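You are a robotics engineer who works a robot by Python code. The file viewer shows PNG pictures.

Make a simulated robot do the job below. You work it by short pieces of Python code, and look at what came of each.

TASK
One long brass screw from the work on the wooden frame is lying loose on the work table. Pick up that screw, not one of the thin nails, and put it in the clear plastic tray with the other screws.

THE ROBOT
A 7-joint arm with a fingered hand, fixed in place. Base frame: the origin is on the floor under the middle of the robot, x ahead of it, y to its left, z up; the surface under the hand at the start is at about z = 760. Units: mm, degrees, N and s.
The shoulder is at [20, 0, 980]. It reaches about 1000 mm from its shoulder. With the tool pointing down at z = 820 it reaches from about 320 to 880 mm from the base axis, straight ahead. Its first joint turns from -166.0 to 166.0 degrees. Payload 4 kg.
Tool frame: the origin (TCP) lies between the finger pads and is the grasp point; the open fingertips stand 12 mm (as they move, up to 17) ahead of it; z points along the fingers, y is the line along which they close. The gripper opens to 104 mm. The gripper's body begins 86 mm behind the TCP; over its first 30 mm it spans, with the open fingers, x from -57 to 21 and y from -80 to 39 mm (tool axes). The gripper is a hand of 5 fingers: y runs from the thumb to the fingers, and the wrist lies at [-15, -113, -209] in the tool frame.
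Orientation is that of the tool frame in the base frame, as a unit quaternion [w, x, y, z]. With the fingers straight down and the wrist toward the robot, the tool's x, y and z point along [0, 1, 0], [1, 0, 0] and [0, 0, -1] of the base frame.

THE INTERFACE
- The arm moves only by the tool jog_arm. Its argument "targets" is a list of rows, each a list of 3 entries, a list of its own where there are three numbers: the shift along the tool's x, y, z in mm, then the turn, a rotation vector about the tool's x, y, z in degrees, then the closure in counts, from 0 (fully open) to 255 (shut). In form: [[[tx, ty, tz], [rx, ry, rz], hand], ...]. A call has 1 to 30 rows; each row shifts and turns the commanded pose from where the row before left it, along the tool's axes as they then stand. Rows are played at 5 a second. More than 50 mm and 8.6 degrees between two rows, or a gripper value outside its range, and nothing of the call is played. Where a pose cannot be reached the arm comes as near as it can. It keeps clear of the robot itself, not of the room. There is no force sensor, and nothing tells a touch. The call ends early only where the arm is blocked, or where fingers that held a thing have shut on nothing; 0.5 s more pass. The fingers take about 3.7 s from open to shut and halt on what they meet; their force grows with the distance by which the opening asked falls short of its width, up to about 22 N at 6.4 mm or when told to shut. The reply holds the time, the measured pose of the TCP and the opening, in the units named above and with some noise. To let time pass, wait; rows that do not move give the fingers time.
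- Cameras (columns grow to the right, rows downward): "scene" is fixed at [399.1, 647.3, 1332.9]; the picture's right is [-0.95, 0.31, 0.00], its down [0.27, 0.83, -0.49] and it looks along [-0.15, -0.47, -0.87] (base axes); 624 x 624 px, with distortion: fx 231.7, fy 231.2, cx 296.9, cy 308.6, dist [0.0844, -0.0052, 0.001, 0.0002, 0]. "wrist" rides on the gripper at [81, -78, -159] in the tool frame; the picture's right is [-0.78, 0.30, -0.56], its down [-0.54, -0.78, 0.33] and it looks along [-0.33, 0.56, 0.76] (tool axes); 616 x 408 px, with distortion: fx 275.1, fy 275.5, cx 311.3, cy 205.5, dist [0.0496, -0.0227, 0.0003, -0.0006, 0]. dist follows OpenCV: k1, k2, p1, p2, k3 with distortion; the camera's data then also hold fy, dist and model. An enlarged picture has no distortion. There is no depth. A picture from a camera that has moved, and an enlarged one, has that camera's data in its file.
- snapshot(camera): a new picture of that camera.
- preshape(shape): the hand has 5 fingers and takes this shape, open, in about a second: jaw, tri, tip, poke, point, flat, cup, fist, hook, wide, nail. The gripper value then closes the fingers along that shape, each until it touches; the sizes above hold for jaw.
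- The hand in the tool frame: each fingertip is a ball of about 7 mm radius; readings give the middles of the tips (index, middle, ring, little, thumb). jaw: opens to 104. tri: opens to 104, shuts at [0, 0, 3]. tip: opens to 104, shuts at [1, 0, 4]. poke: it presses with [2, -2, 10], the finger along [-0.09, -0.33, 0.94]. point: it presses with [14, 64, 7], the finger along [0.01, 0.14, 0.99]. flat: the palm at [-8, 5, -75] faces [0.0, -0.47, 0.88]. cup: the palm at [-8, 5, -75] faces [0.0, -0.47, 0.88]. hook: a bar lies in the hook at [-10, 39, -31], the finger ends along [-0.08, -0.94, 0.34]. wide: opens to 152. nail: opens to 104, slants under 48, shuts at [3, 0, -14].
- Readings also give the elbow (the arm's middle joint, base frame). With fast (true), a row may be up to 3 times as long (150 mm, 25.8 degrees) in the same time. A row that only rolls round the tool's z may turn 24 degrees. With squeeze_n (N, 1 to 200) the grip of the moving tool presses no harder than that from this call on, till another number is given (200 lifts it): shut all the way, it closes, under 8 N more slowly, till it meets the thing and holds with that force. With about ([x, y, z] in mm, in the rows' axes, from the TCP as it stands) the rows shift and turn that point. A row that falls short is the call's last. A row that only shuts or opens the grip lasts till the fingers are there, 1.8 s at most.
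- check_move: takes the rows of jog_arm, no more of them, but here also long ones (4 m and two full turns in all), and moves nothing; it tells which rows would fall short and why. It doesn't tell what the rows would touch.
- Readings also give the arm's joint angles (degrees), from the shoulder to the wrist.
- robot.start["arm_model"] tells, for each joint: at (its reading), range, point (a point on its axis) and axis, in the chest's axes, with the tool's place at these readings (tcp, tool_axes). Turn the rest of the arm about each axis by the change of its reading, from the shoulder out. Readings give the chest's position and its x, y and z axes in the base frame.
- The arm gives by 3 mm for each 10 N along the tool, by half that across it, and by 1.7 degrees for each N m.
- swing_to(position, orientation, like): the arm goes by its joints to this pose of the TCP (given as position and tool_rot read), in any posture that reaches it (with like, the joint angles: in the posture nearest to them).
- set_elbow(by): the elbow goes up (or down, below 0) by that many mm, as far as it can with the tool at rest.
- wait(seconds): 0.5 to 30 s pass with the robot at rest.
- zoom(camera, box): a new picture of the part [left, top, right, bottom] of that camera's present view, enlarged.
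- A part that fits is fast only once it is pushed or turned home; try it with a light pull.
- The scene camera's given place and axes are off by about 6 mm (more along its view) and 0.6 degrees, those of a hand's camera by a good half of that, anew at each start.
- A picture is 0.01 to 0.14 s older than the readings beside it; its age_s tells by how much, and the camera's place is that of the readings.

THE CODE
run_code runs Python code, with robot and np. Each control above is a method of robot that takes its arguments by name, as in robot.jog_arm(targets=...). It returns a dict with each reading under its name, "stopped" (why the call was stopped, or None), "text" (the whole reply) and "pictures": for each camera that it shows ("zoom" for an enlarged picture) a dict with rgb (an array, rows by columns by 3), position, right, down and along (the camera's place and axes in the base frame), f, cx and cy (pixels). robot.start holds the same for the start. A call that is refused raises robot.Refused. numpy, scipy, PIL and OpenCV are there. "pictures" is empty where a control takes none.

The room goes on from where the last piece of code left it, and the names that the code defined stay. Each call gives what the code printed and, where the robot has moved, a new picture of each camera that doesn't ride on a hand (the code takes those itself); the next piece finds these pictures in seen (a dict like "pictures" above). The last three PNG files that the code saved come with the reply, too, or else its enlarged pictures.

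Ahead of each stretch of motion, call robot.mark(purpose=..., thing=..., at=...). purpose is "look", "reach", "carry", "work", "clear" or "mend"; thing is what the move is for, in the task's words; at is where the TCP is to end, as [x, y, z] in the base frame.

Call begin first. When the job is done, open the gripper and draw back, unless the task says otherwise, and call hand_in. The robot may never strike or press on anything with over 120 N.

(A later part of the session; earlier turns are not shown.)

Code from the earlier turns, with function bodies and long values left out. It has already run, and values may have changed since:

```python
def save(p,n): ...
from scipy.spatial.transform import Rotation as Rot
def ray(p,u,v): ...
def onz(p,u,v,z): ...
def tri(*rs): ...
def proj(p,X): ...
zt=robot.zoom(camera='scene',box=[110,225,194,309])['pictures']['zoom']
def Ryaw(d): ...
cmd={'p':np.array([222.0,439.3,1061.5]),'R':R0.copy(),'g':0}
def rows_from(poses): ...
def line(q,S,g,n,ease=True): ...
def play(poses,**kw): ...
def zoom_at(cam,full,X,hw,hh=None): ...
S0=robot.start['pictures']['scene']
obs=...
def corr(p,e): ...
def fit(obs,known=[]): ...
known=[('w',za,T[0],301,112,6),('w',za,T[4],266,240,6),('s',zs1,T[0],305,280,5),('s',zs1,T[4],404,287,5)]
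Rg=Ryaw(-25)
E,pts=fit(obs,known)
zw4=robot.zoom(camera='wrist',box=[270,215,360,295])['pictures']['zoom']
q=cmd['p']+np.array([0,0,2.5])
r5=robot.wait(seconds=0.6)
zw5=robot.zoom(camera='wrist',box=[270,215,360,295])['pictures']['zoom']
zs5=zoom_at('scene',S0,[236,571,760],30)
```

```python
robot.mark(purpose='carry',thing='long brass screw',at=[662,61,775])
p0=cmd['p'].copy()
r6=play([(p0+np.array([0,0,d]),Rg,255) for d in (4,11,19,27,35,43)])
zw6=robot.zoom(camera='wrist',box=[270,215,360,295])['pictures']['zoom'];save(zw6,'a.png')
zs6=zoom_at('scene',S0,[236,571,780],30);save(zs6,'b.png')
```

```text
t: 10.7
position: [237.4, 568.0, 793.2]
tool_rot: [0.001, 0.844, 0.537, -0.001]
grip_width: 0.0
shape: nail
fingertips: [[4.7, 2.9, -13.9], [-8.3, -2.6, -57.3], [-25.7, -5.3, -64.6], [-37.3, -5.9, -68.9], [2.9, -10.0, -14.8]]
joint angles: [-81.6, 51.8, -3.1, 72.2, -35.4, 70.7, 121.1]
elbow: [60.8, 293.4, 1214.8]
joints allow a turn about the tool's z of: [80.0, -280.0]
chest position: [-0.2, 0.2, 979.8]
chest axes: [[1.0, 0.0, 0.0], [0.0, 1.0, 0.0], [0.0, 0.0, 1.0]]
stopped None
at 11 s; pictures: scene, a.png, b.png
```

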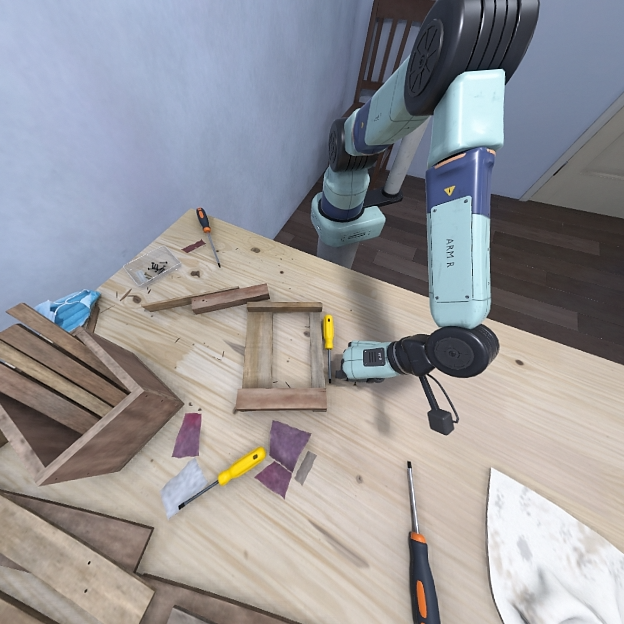

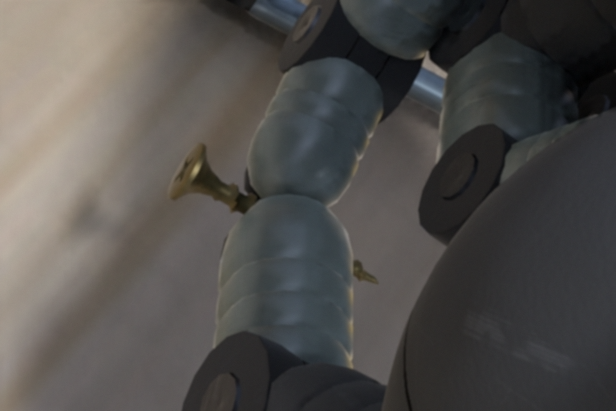

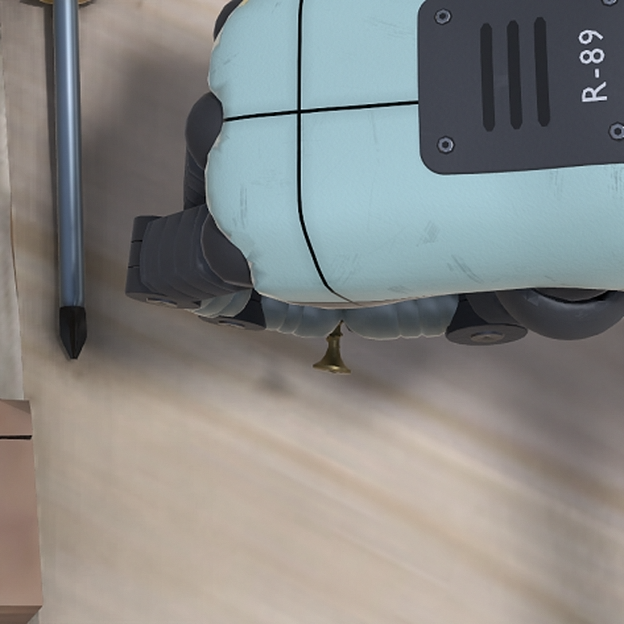

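```python
Sc=corr(S0,E['s']);ztc=corr(zt,E['s'])
print('wall foot',onz(Sc,275,238,0),onz(Sc,322,178,0))
print('table edge',onz(ztc,452,0,757),onz(ztc,0,412,757))
print('crate',onz(Sc,183,403,760),onz(Sc,130,352,760))
for n,uv in dict(s1=(408,280),s1t=(352,283),s2=(310,285),s3=(279,327),s4=(393,305),s5=(347,367),b1=(259,363),b2=(300,398),free=(300,262),free2=(350,250),free3=(235,305)).items(): print(n,onz(ztc,*uv,757))
def carry(goal,yaw,zc=865,n=24):
    p0=cmd['p'];goal=np.array(goal,float)
    d=goal-p0
    B=[p0,p0+[0,0,zc-p0[2]+15]+d*np.array([.04,.04,0]),np.array([*(p0+d*0.85)[:2],zc+25]),goal]
    ts=np.linspace(0,1,400);C=np.array([(1-t)**3*B[0]+3*(1-t)**2*t*B[1]+3*(1-t)*t*t*B[2]+t**3*B[3] for t in ts])
    L=np.r_[0,np.cumsum(np.linalg.norm(np.diff(C,axis=0),axis=1))];out=[]
    for i in range(1,n+1):
        t=i/n;s=0.2*t+0.8*(3*t*t-2*t**3)
        out.append((np.array([np.interp(s*L[-1],L,C[:,k]) for k in range(3)]),Ryaw(-25+(yaw+25)*s),255))
    return out
for yaw in(-25,0,24):
    P=carry([658,52,825],yaw)
    print(yaw,robot.check_move(targets=rows_from(P+[(np.array([658,52,760.]),Ryaw(yaw),255)]))['text'])
print(np.array([p for p,_,_ in P]))
```

```text
wall foot [ 119.25 -743.87    0.  ] [ -514.84 -1346.88     0.  ]
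table edge [ 600.42 -124.53  757.  ] [791.63  65.4  757.  ]
crate [617.73 487.05 760.  ] [728.94 321.82 760.  ]
s1 [630.46  46.18 757.  ]
s1t [653.12  40.35 757.  ]
s2 [670.08  35.85 757.  ]
s3 [683.14  55.39 757.  ]
s4 [637.27  58.27 757.  ]
s5 [657.09  86.18 757.  ]
b1 [691.45  72.53 757.  ]
b2 [675.96  96.59 757.  ]
free [673.71  21.24 757.  ]
free2 [653.11  21.04 757.  ]
free3 [700.42  37.19 757.  ]
-25 every row is in reach
fingertips at the last pose, as now bent (base frame): [[663.0, 56.0, 774.0], [652.0, 45.0, 817.0], [643.0, 32.0, 824.0], [637.0, 21.0, 829.0], [650.0, 59.0, 775.0]]
0 every row is in reach
fingertips at the last pose, as now bent (base frame): [[661.0, 57.0, 774.0], [655.0, 43.0, 817.0], [653.0, 27.0, 824.0], [652.0, 15.0, 829.0], [648.0, 55.0, 775.0]]
24 every row is in reach
fingertips at the last pose, as now bent (base frame): [[659.0, 58.0, 774.0], [659.0, 43.0, 817.0], [664.0, 27.0, 824.0], [668.0, 16.0, 829.0], [648.0, 51.0, 775.0]]
[[240.18 566.06 800.14]
 [246.17 558.69 810.08]
 [256.05 546.54 820.03]
 [269.28 530.26 829.15]
 [285.33 510.52 837.25]
 [303.76 487.84 844.33]
 [324.17 462.73 850.41]
 [346.22 435.6  855.52]
 [369.56 406.88 859.67]
 [393.87 376.97 862.89]
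 [418.83 346.26 865.18]
 [444.11 315.15 866.56]
 [469.41 284.03 867.05]
 [494.41 253.27 866.64]
 [518.79 223.27 865.36]
 [542.24 194.42 863.23]
 [564.45 167.1  860.24]
 [585.08 141.72 856.45]
 [603.82 118.66 851.9 ]
 [620.35  98.33 846.66]
 [634.31  81.14 840.9 ]
 [645.4   67.5  834.91]
 [653.34  57.73 829.27]
 [658.    52.   825.  ]]
at 11 s; pictures: scene
```

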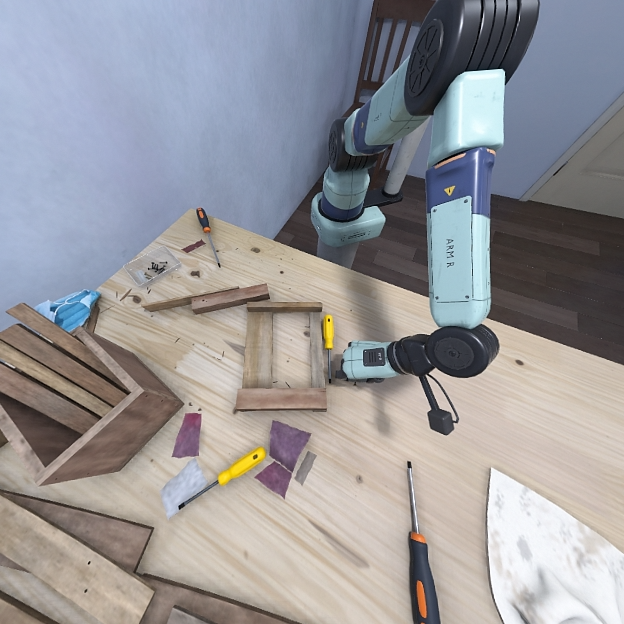

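```python
YAW=15
P=carry([662,55,825],YAW,zc=880,n=26)
r7=play(P)
w7=robot.snapshot(camera='wrist')['pictures']['wrist'];save(w7,'a.png')
zw7=zoom_at('wrist',w7,[662,60,770],130,110);save(zw7,'b.png')
zs7=zoom_at('scene',S0,[662,60,790],50);save(zs7,'c.png')
```

```text
t: 16.4
position: [662.5, 54.0, 825.5]
tool_rot: [0.0, 0.609, 0.793, 0.002]
grip_width: 0.0
shape: nail
fingertips: [[4.1, 3.2, -13.9], [-8.3, -2.6, -57.3], [-25.7, -5.3, -64.6], [-37.3, -5.9, -68.9], [2.9, -10.0, -14.8]]
joint angles: [18.0, 42.5, 27.6, 89.6, -27.1, 16.5, 5.8]
elbow: [261.9, -76.6, 1260.3]
joints allow a turn about the tool's z of: [160.0, -130.0]
chest position: [-0.2, 0.2, 979.8]
chest axes: [[1.0, 0.0, 0.0], [0.0, 1.0, 0.0], [0.0, 0.0, 1.0]]
stopped None
at 16 s; pictures: scene, a.png, b.png, c.png
```

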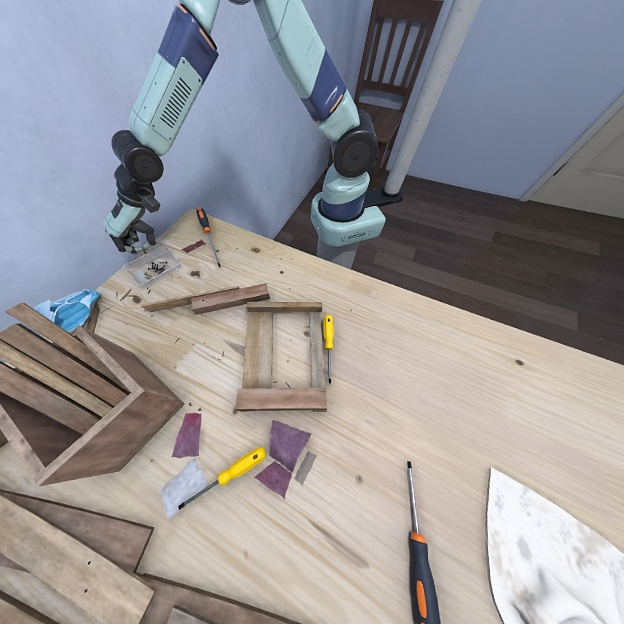

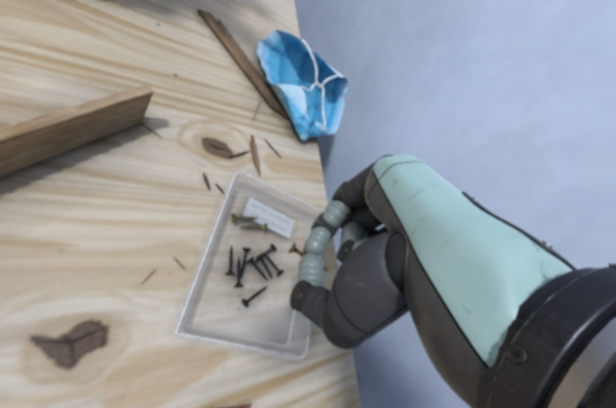

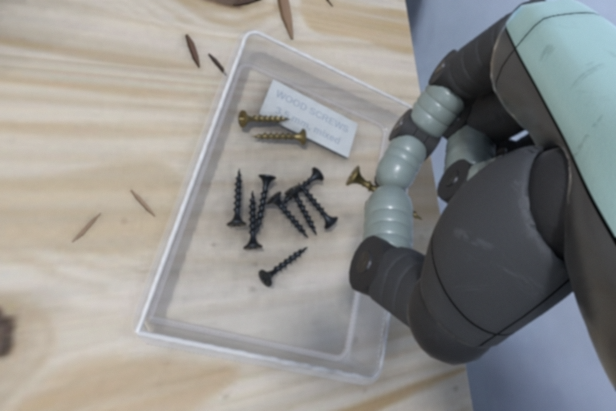

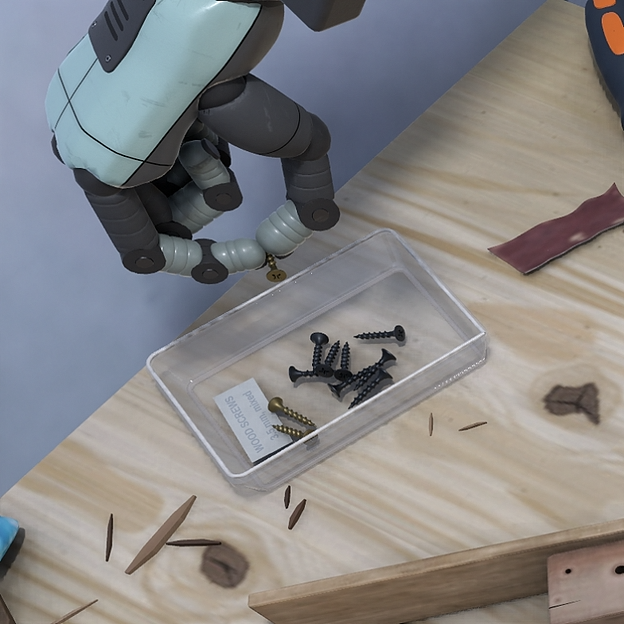

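```python
obs['B'].append(('w',zw7,374,381));obs['C'].append(('w',zw7,138,332));obs['D'].append(('w',zw7,249,33))
obs['s1']=[('s',zt,406,280),('w',zw7,266,278)];obs['s1t']=[('s',zt,351,283),('w',zw7,307,247)]
obs['s2']=[('s',zt,310,285),('w',zw7,331,223)];obs['s3']=[('s',zt,278,327),('w',zw7,318,173)]
obs['b1']=[('s',zt,259,363),('w',zw7,304,138)]
E,pts=fit(obs,known)
zs7c=corr(zs7,E['s']);zw7c=corr(zw7,E['w'])
Rm7=Rot.from_quat(np.roll(r7['tool_rot'],-1)).as_matrix();p7=np.array(r7['position'])
for n,a,b in[('screw head',(276,275),(353,175)),('thumb ip',(320,214),(362,264)),('index dip',(208,273),(400,124)),('index pip',(144,264),(440,70))]:
    X,e=tri(ray(zs7c,*a),ray(zw7c,*b));print(n,Rm7.T@(X-p7),e)
```

```text
cost 20.407359829569803 61 [-0.06 -1.05 -2.41  0.12 -0.02 -0.05  0.83  1.72  3.07  0.51  0.14 -0.13] [2.24 2.01 2.05 0.18 0.19 0.11 0.82 0.84 1.56 0.06 0.09 0.09]
tip [231.91 555.85 758.75] [0.69 0.93 1.74]
head [243.78 582.37 761.03] [0.67 0.89 1.66]
sd [286.99 557.6  760.08] [0.68 0.88 1.83]
A [742.63  49.   777.73] [1.73 2.17 2.58]
B [628.22  -7.31 776.2 ] [1.18 1.56 2.45]
C [587.6   79.79 777.23] [0.9  0.99 2.16]
D [702.33 132.83 778.33] [1.05 0.86 2.12]
f1 [319.94 606.87 799.44] [0.79 0.86 1.95]
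f2 [502.25 547.27 800.69] [1.15 0.87 2.  ]
f3 [490.43 509.87 800.87] [1.11 0.95 2.01]
dot [366.7  473.01 757.36] [0.91 1.13 2.15]
p1 [436.58 587.97 758.78] [1.02 0.83 2.08]
p2 [362.98 638.5  760.11] [0.88 0.82 2.09]
g1 [380.5  665.07 759.27] [0.93 0.8  2.09]
g2 [365.42 678.15 758.74] [0.9  0.82 2.11]
g3 [410.5  713.45 759.74] [1.08 0.81 2.1 ]
m1 [447.98 721.85 758.81] [1.19 0.79 2.09]
m2 [496.28 671.65 759.05] [1.28 0.72 2.11]
s1 [633.03  52.3  762.03] [1.15 1.27 2.72]
s1t [655.36  45.75 761.06] [1.29 1.34 2.78]
s2 [670.64  44.07 763.48] [1.38 1.36 2.78]
s3 [683.63  64.12 764.23] [1.34 1.18 2.6 ]
b1 [692.05  80.09 763.09] [1.3  1.08 2.5 ]
screw head [14.7  -1.12 -3.4 ] [0.3, 0.3]
thumb ip [  7.88 -31.57 -18.84] [0.1, 0.1]
index dip [  8.51  21.94 -12.41] [0.0, 0.0]
index pip [  8.79  39.88 -28.66] [0.0, 0.0]
at 16 s; pictures: none, as the robot has not moved
```

```python
Rt=Ryaw(YAW)
robot.mark(purpose='carry',thing='long brass screw',at=[665,58,770])
r8=play(line([665,58,769.5],Rt,255,6))
zw8=robot.zoom(camera='wrist',box=[220,170,420,350])['pictures']['zoom'];save(zw8,'a.png')
zs8=zoom_at('scene',S0,[662,60,780],45);save(zs8,'b.png')
```

```text
t: 18.0
position: [665.5, 57.7, 770.4]
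tool_rot: [-0.001, 0.608, 0.794, 0.002]
grip_width: 0.0
shape: nail
fingertips: [[4.1, 3.2, -13.9], [-8.3, -2.6, -57.3], [-25.7, -5.3, -64.6], [-37.3, -5.9, -68.9], [2.9, -10.0, -14.8]]
joint angles: [13.9, 47.5, 22.2, 89.6, -28.4, 10.3, 7.6]
elbow: [292.7, -64.5, 1237.4]
joints allow a turn about the tool's z of: [160.0, -130.0]
chest position: [-0.2, 0.2, 979.8]
chest axes: [[1.0, 0.0, 0.0], [0.0, 1.0, 0.0], [0.0, 0.0, 1.0]]
stopped None
at 18 s; pictures: scene, a.png, b.png
```

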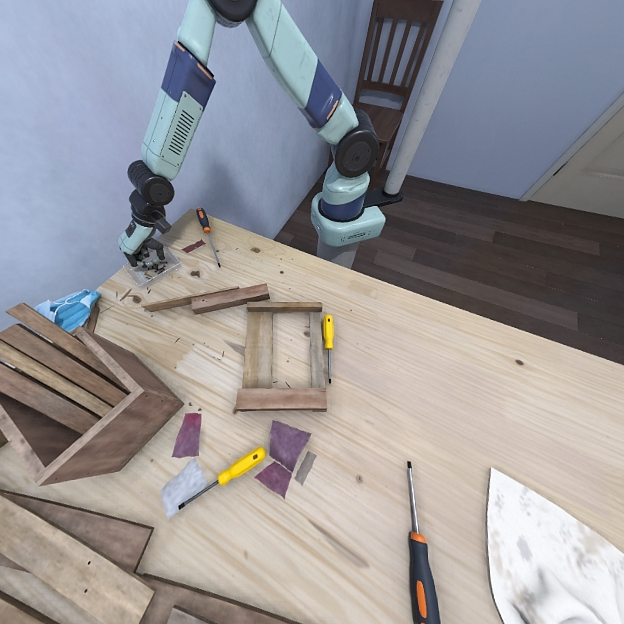

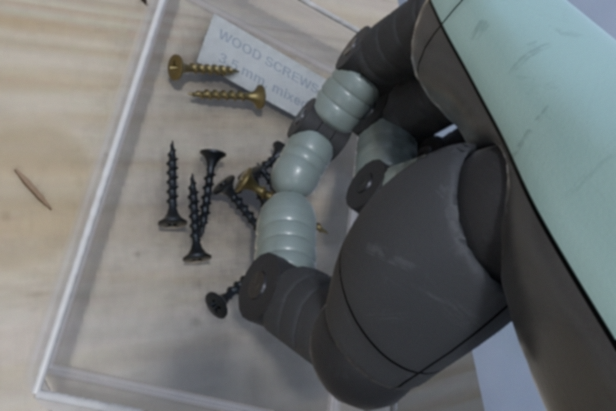

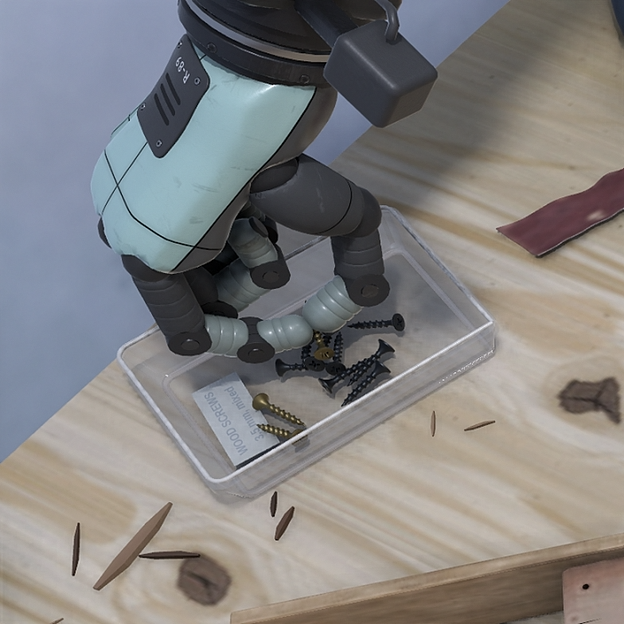

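```python
robot.mark(purpose='clear',thing='long brass screw',at=[645,62,900])
r9=play([(cmd['p'].copy(),Rt,205)])
zw9=robot.zoom(camera='wrist',box=[220,170,420,350])['pictures']['zoom'];save(zw9,'a.png')
zs9=zoom_at('scene',S0,[662,60,780],45);save(zs9,'b.png')
```

```text
t: 19.5
position: [665.4, 57.7, 770.2]
tool_rot: [-0.001, 0.608, 0.794, 0.002]
grip_width: 20.0
shape: nail
fingertips: [[2.3, 17.7, -12.6], [-8.4, -4.3, -48.0], [-24.5, -5.7, -56.8], [-35.9, -8.3, -61.9], [3.2, -17.7, -15.6]]
joint angles: [13.9, 47.5, 22.2, 89.6, -28.4, 10.2, 7.6]
elbow: [292.7, -64.5, 1237.4]
joints allow a turn about the tool's z of: [160.0, -130.0]
chest position: [-0.2, 0.2, 979.8]
chest axes: [[1.0, 0.0, 0.0], [0.0, 1.0, 0.0], [0.0, 0.0, 1.0]]
stopped None
at 19 s; pictures: scene, a.png, b.png
```

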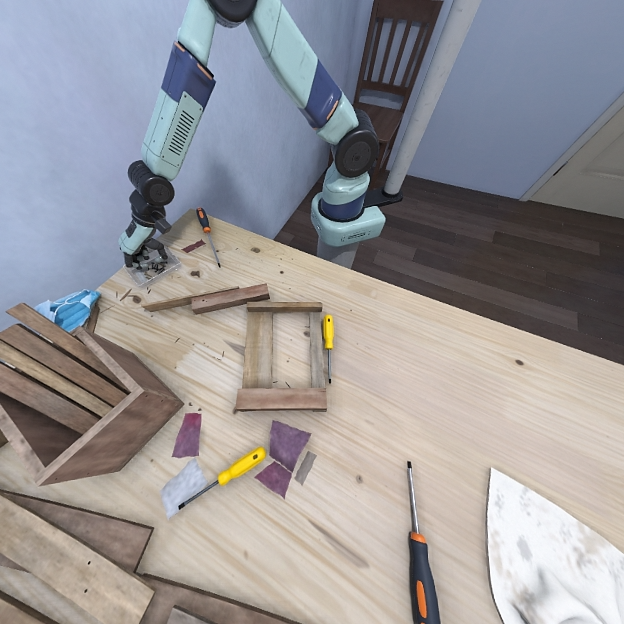

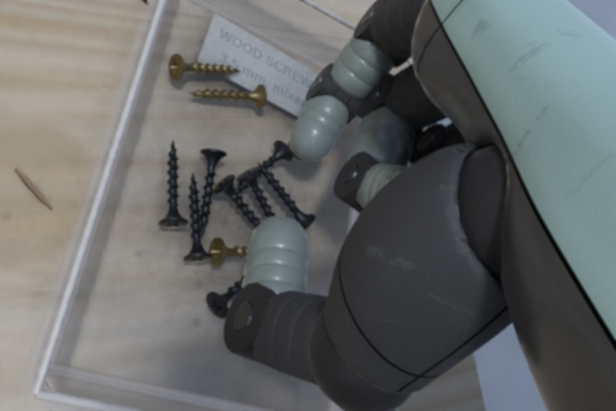

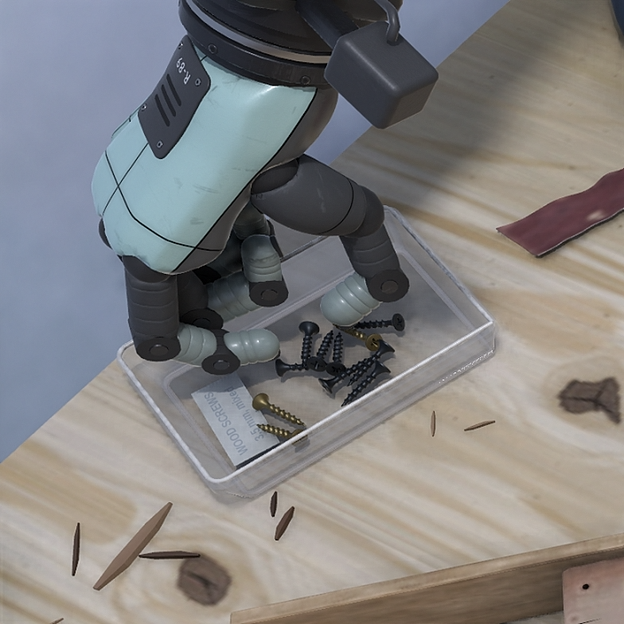

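```python
p0=cmd['p'].copy()
robot.mark(purpose='clear',thing='long brass screw',at=(p0+[-40,10,160]).tolist())
P=[];n=12
for i in range(1,n+1):
    t=i/n;s=0.5*t+0.5*(3*t*t-2*t**3)
    P.append((p0+np.array([-40*s*s,10*s*s,160*s]),Rt,205 if i<=2 else 205*(n-i)/(n-2)))
r10=play(P)
zs10=robot.zoom(camera='scene',box=[110,225,194,309])['pictures']['zoom'];save(zs10,'a.png')
zg10=robot.zoom(camera='scene',box=[220,285,370,435])['pictures']['zoom'];save(zg10,'b.png')
```

```text
t: 22.5
position: [625.4, 68.6, 929.4]
tool_rot: [0.0, 0.609, 0.793, 0.002]
grip_width: 93.1
shape: nail
fingertips: [[-0.2, 53.2, 3.8], [-9.0, -4.3, -46.7], [-26.1, -6.1, -56.3], [-35.9, -8.3, -61.9], [-0.4, -59.1, 0.7]]
joint angles: [23.8, 30.2, 36.0, 92.8, -22.3, 26.2, 4.5]
elbow: [195.6, -78.1, 1310.5]
joints allow a turn about the tool's z of: [150.0, -130.0]
chest position: [-0.2, 0.2, 979.8]
chest axes: [[1.0, 0.0, 0.0], [0.0, 1.0, 0.0], [0.0, 0.0, 1.0]]
stopped None
at 23 s; pictures: scene, a.png, b.png
```

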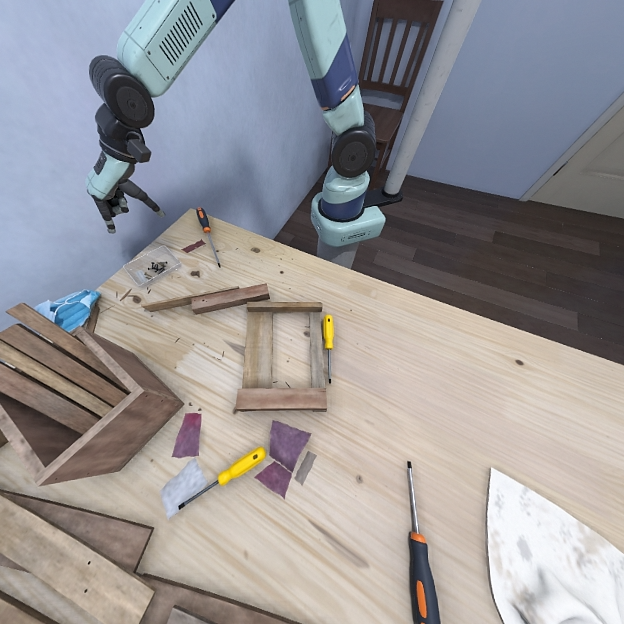

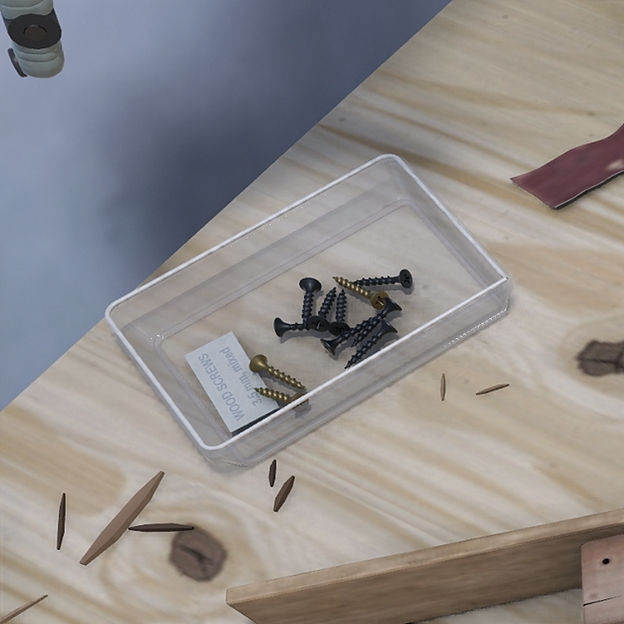

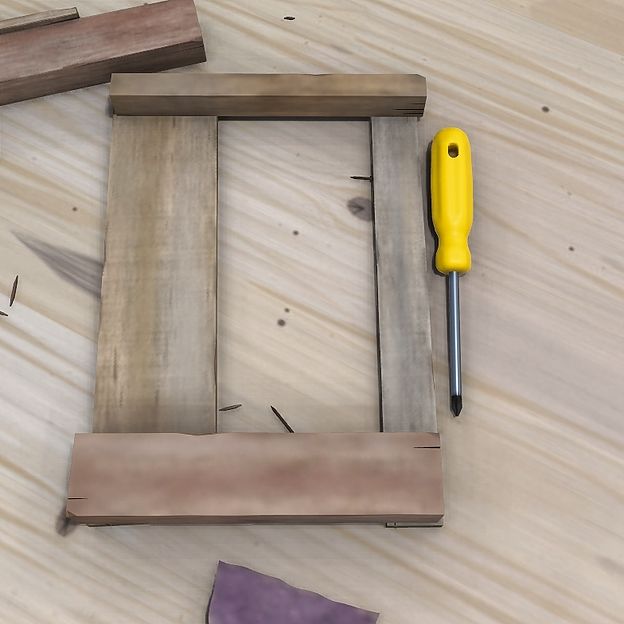

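Request:
hand_in()

```text
Handed in.
```

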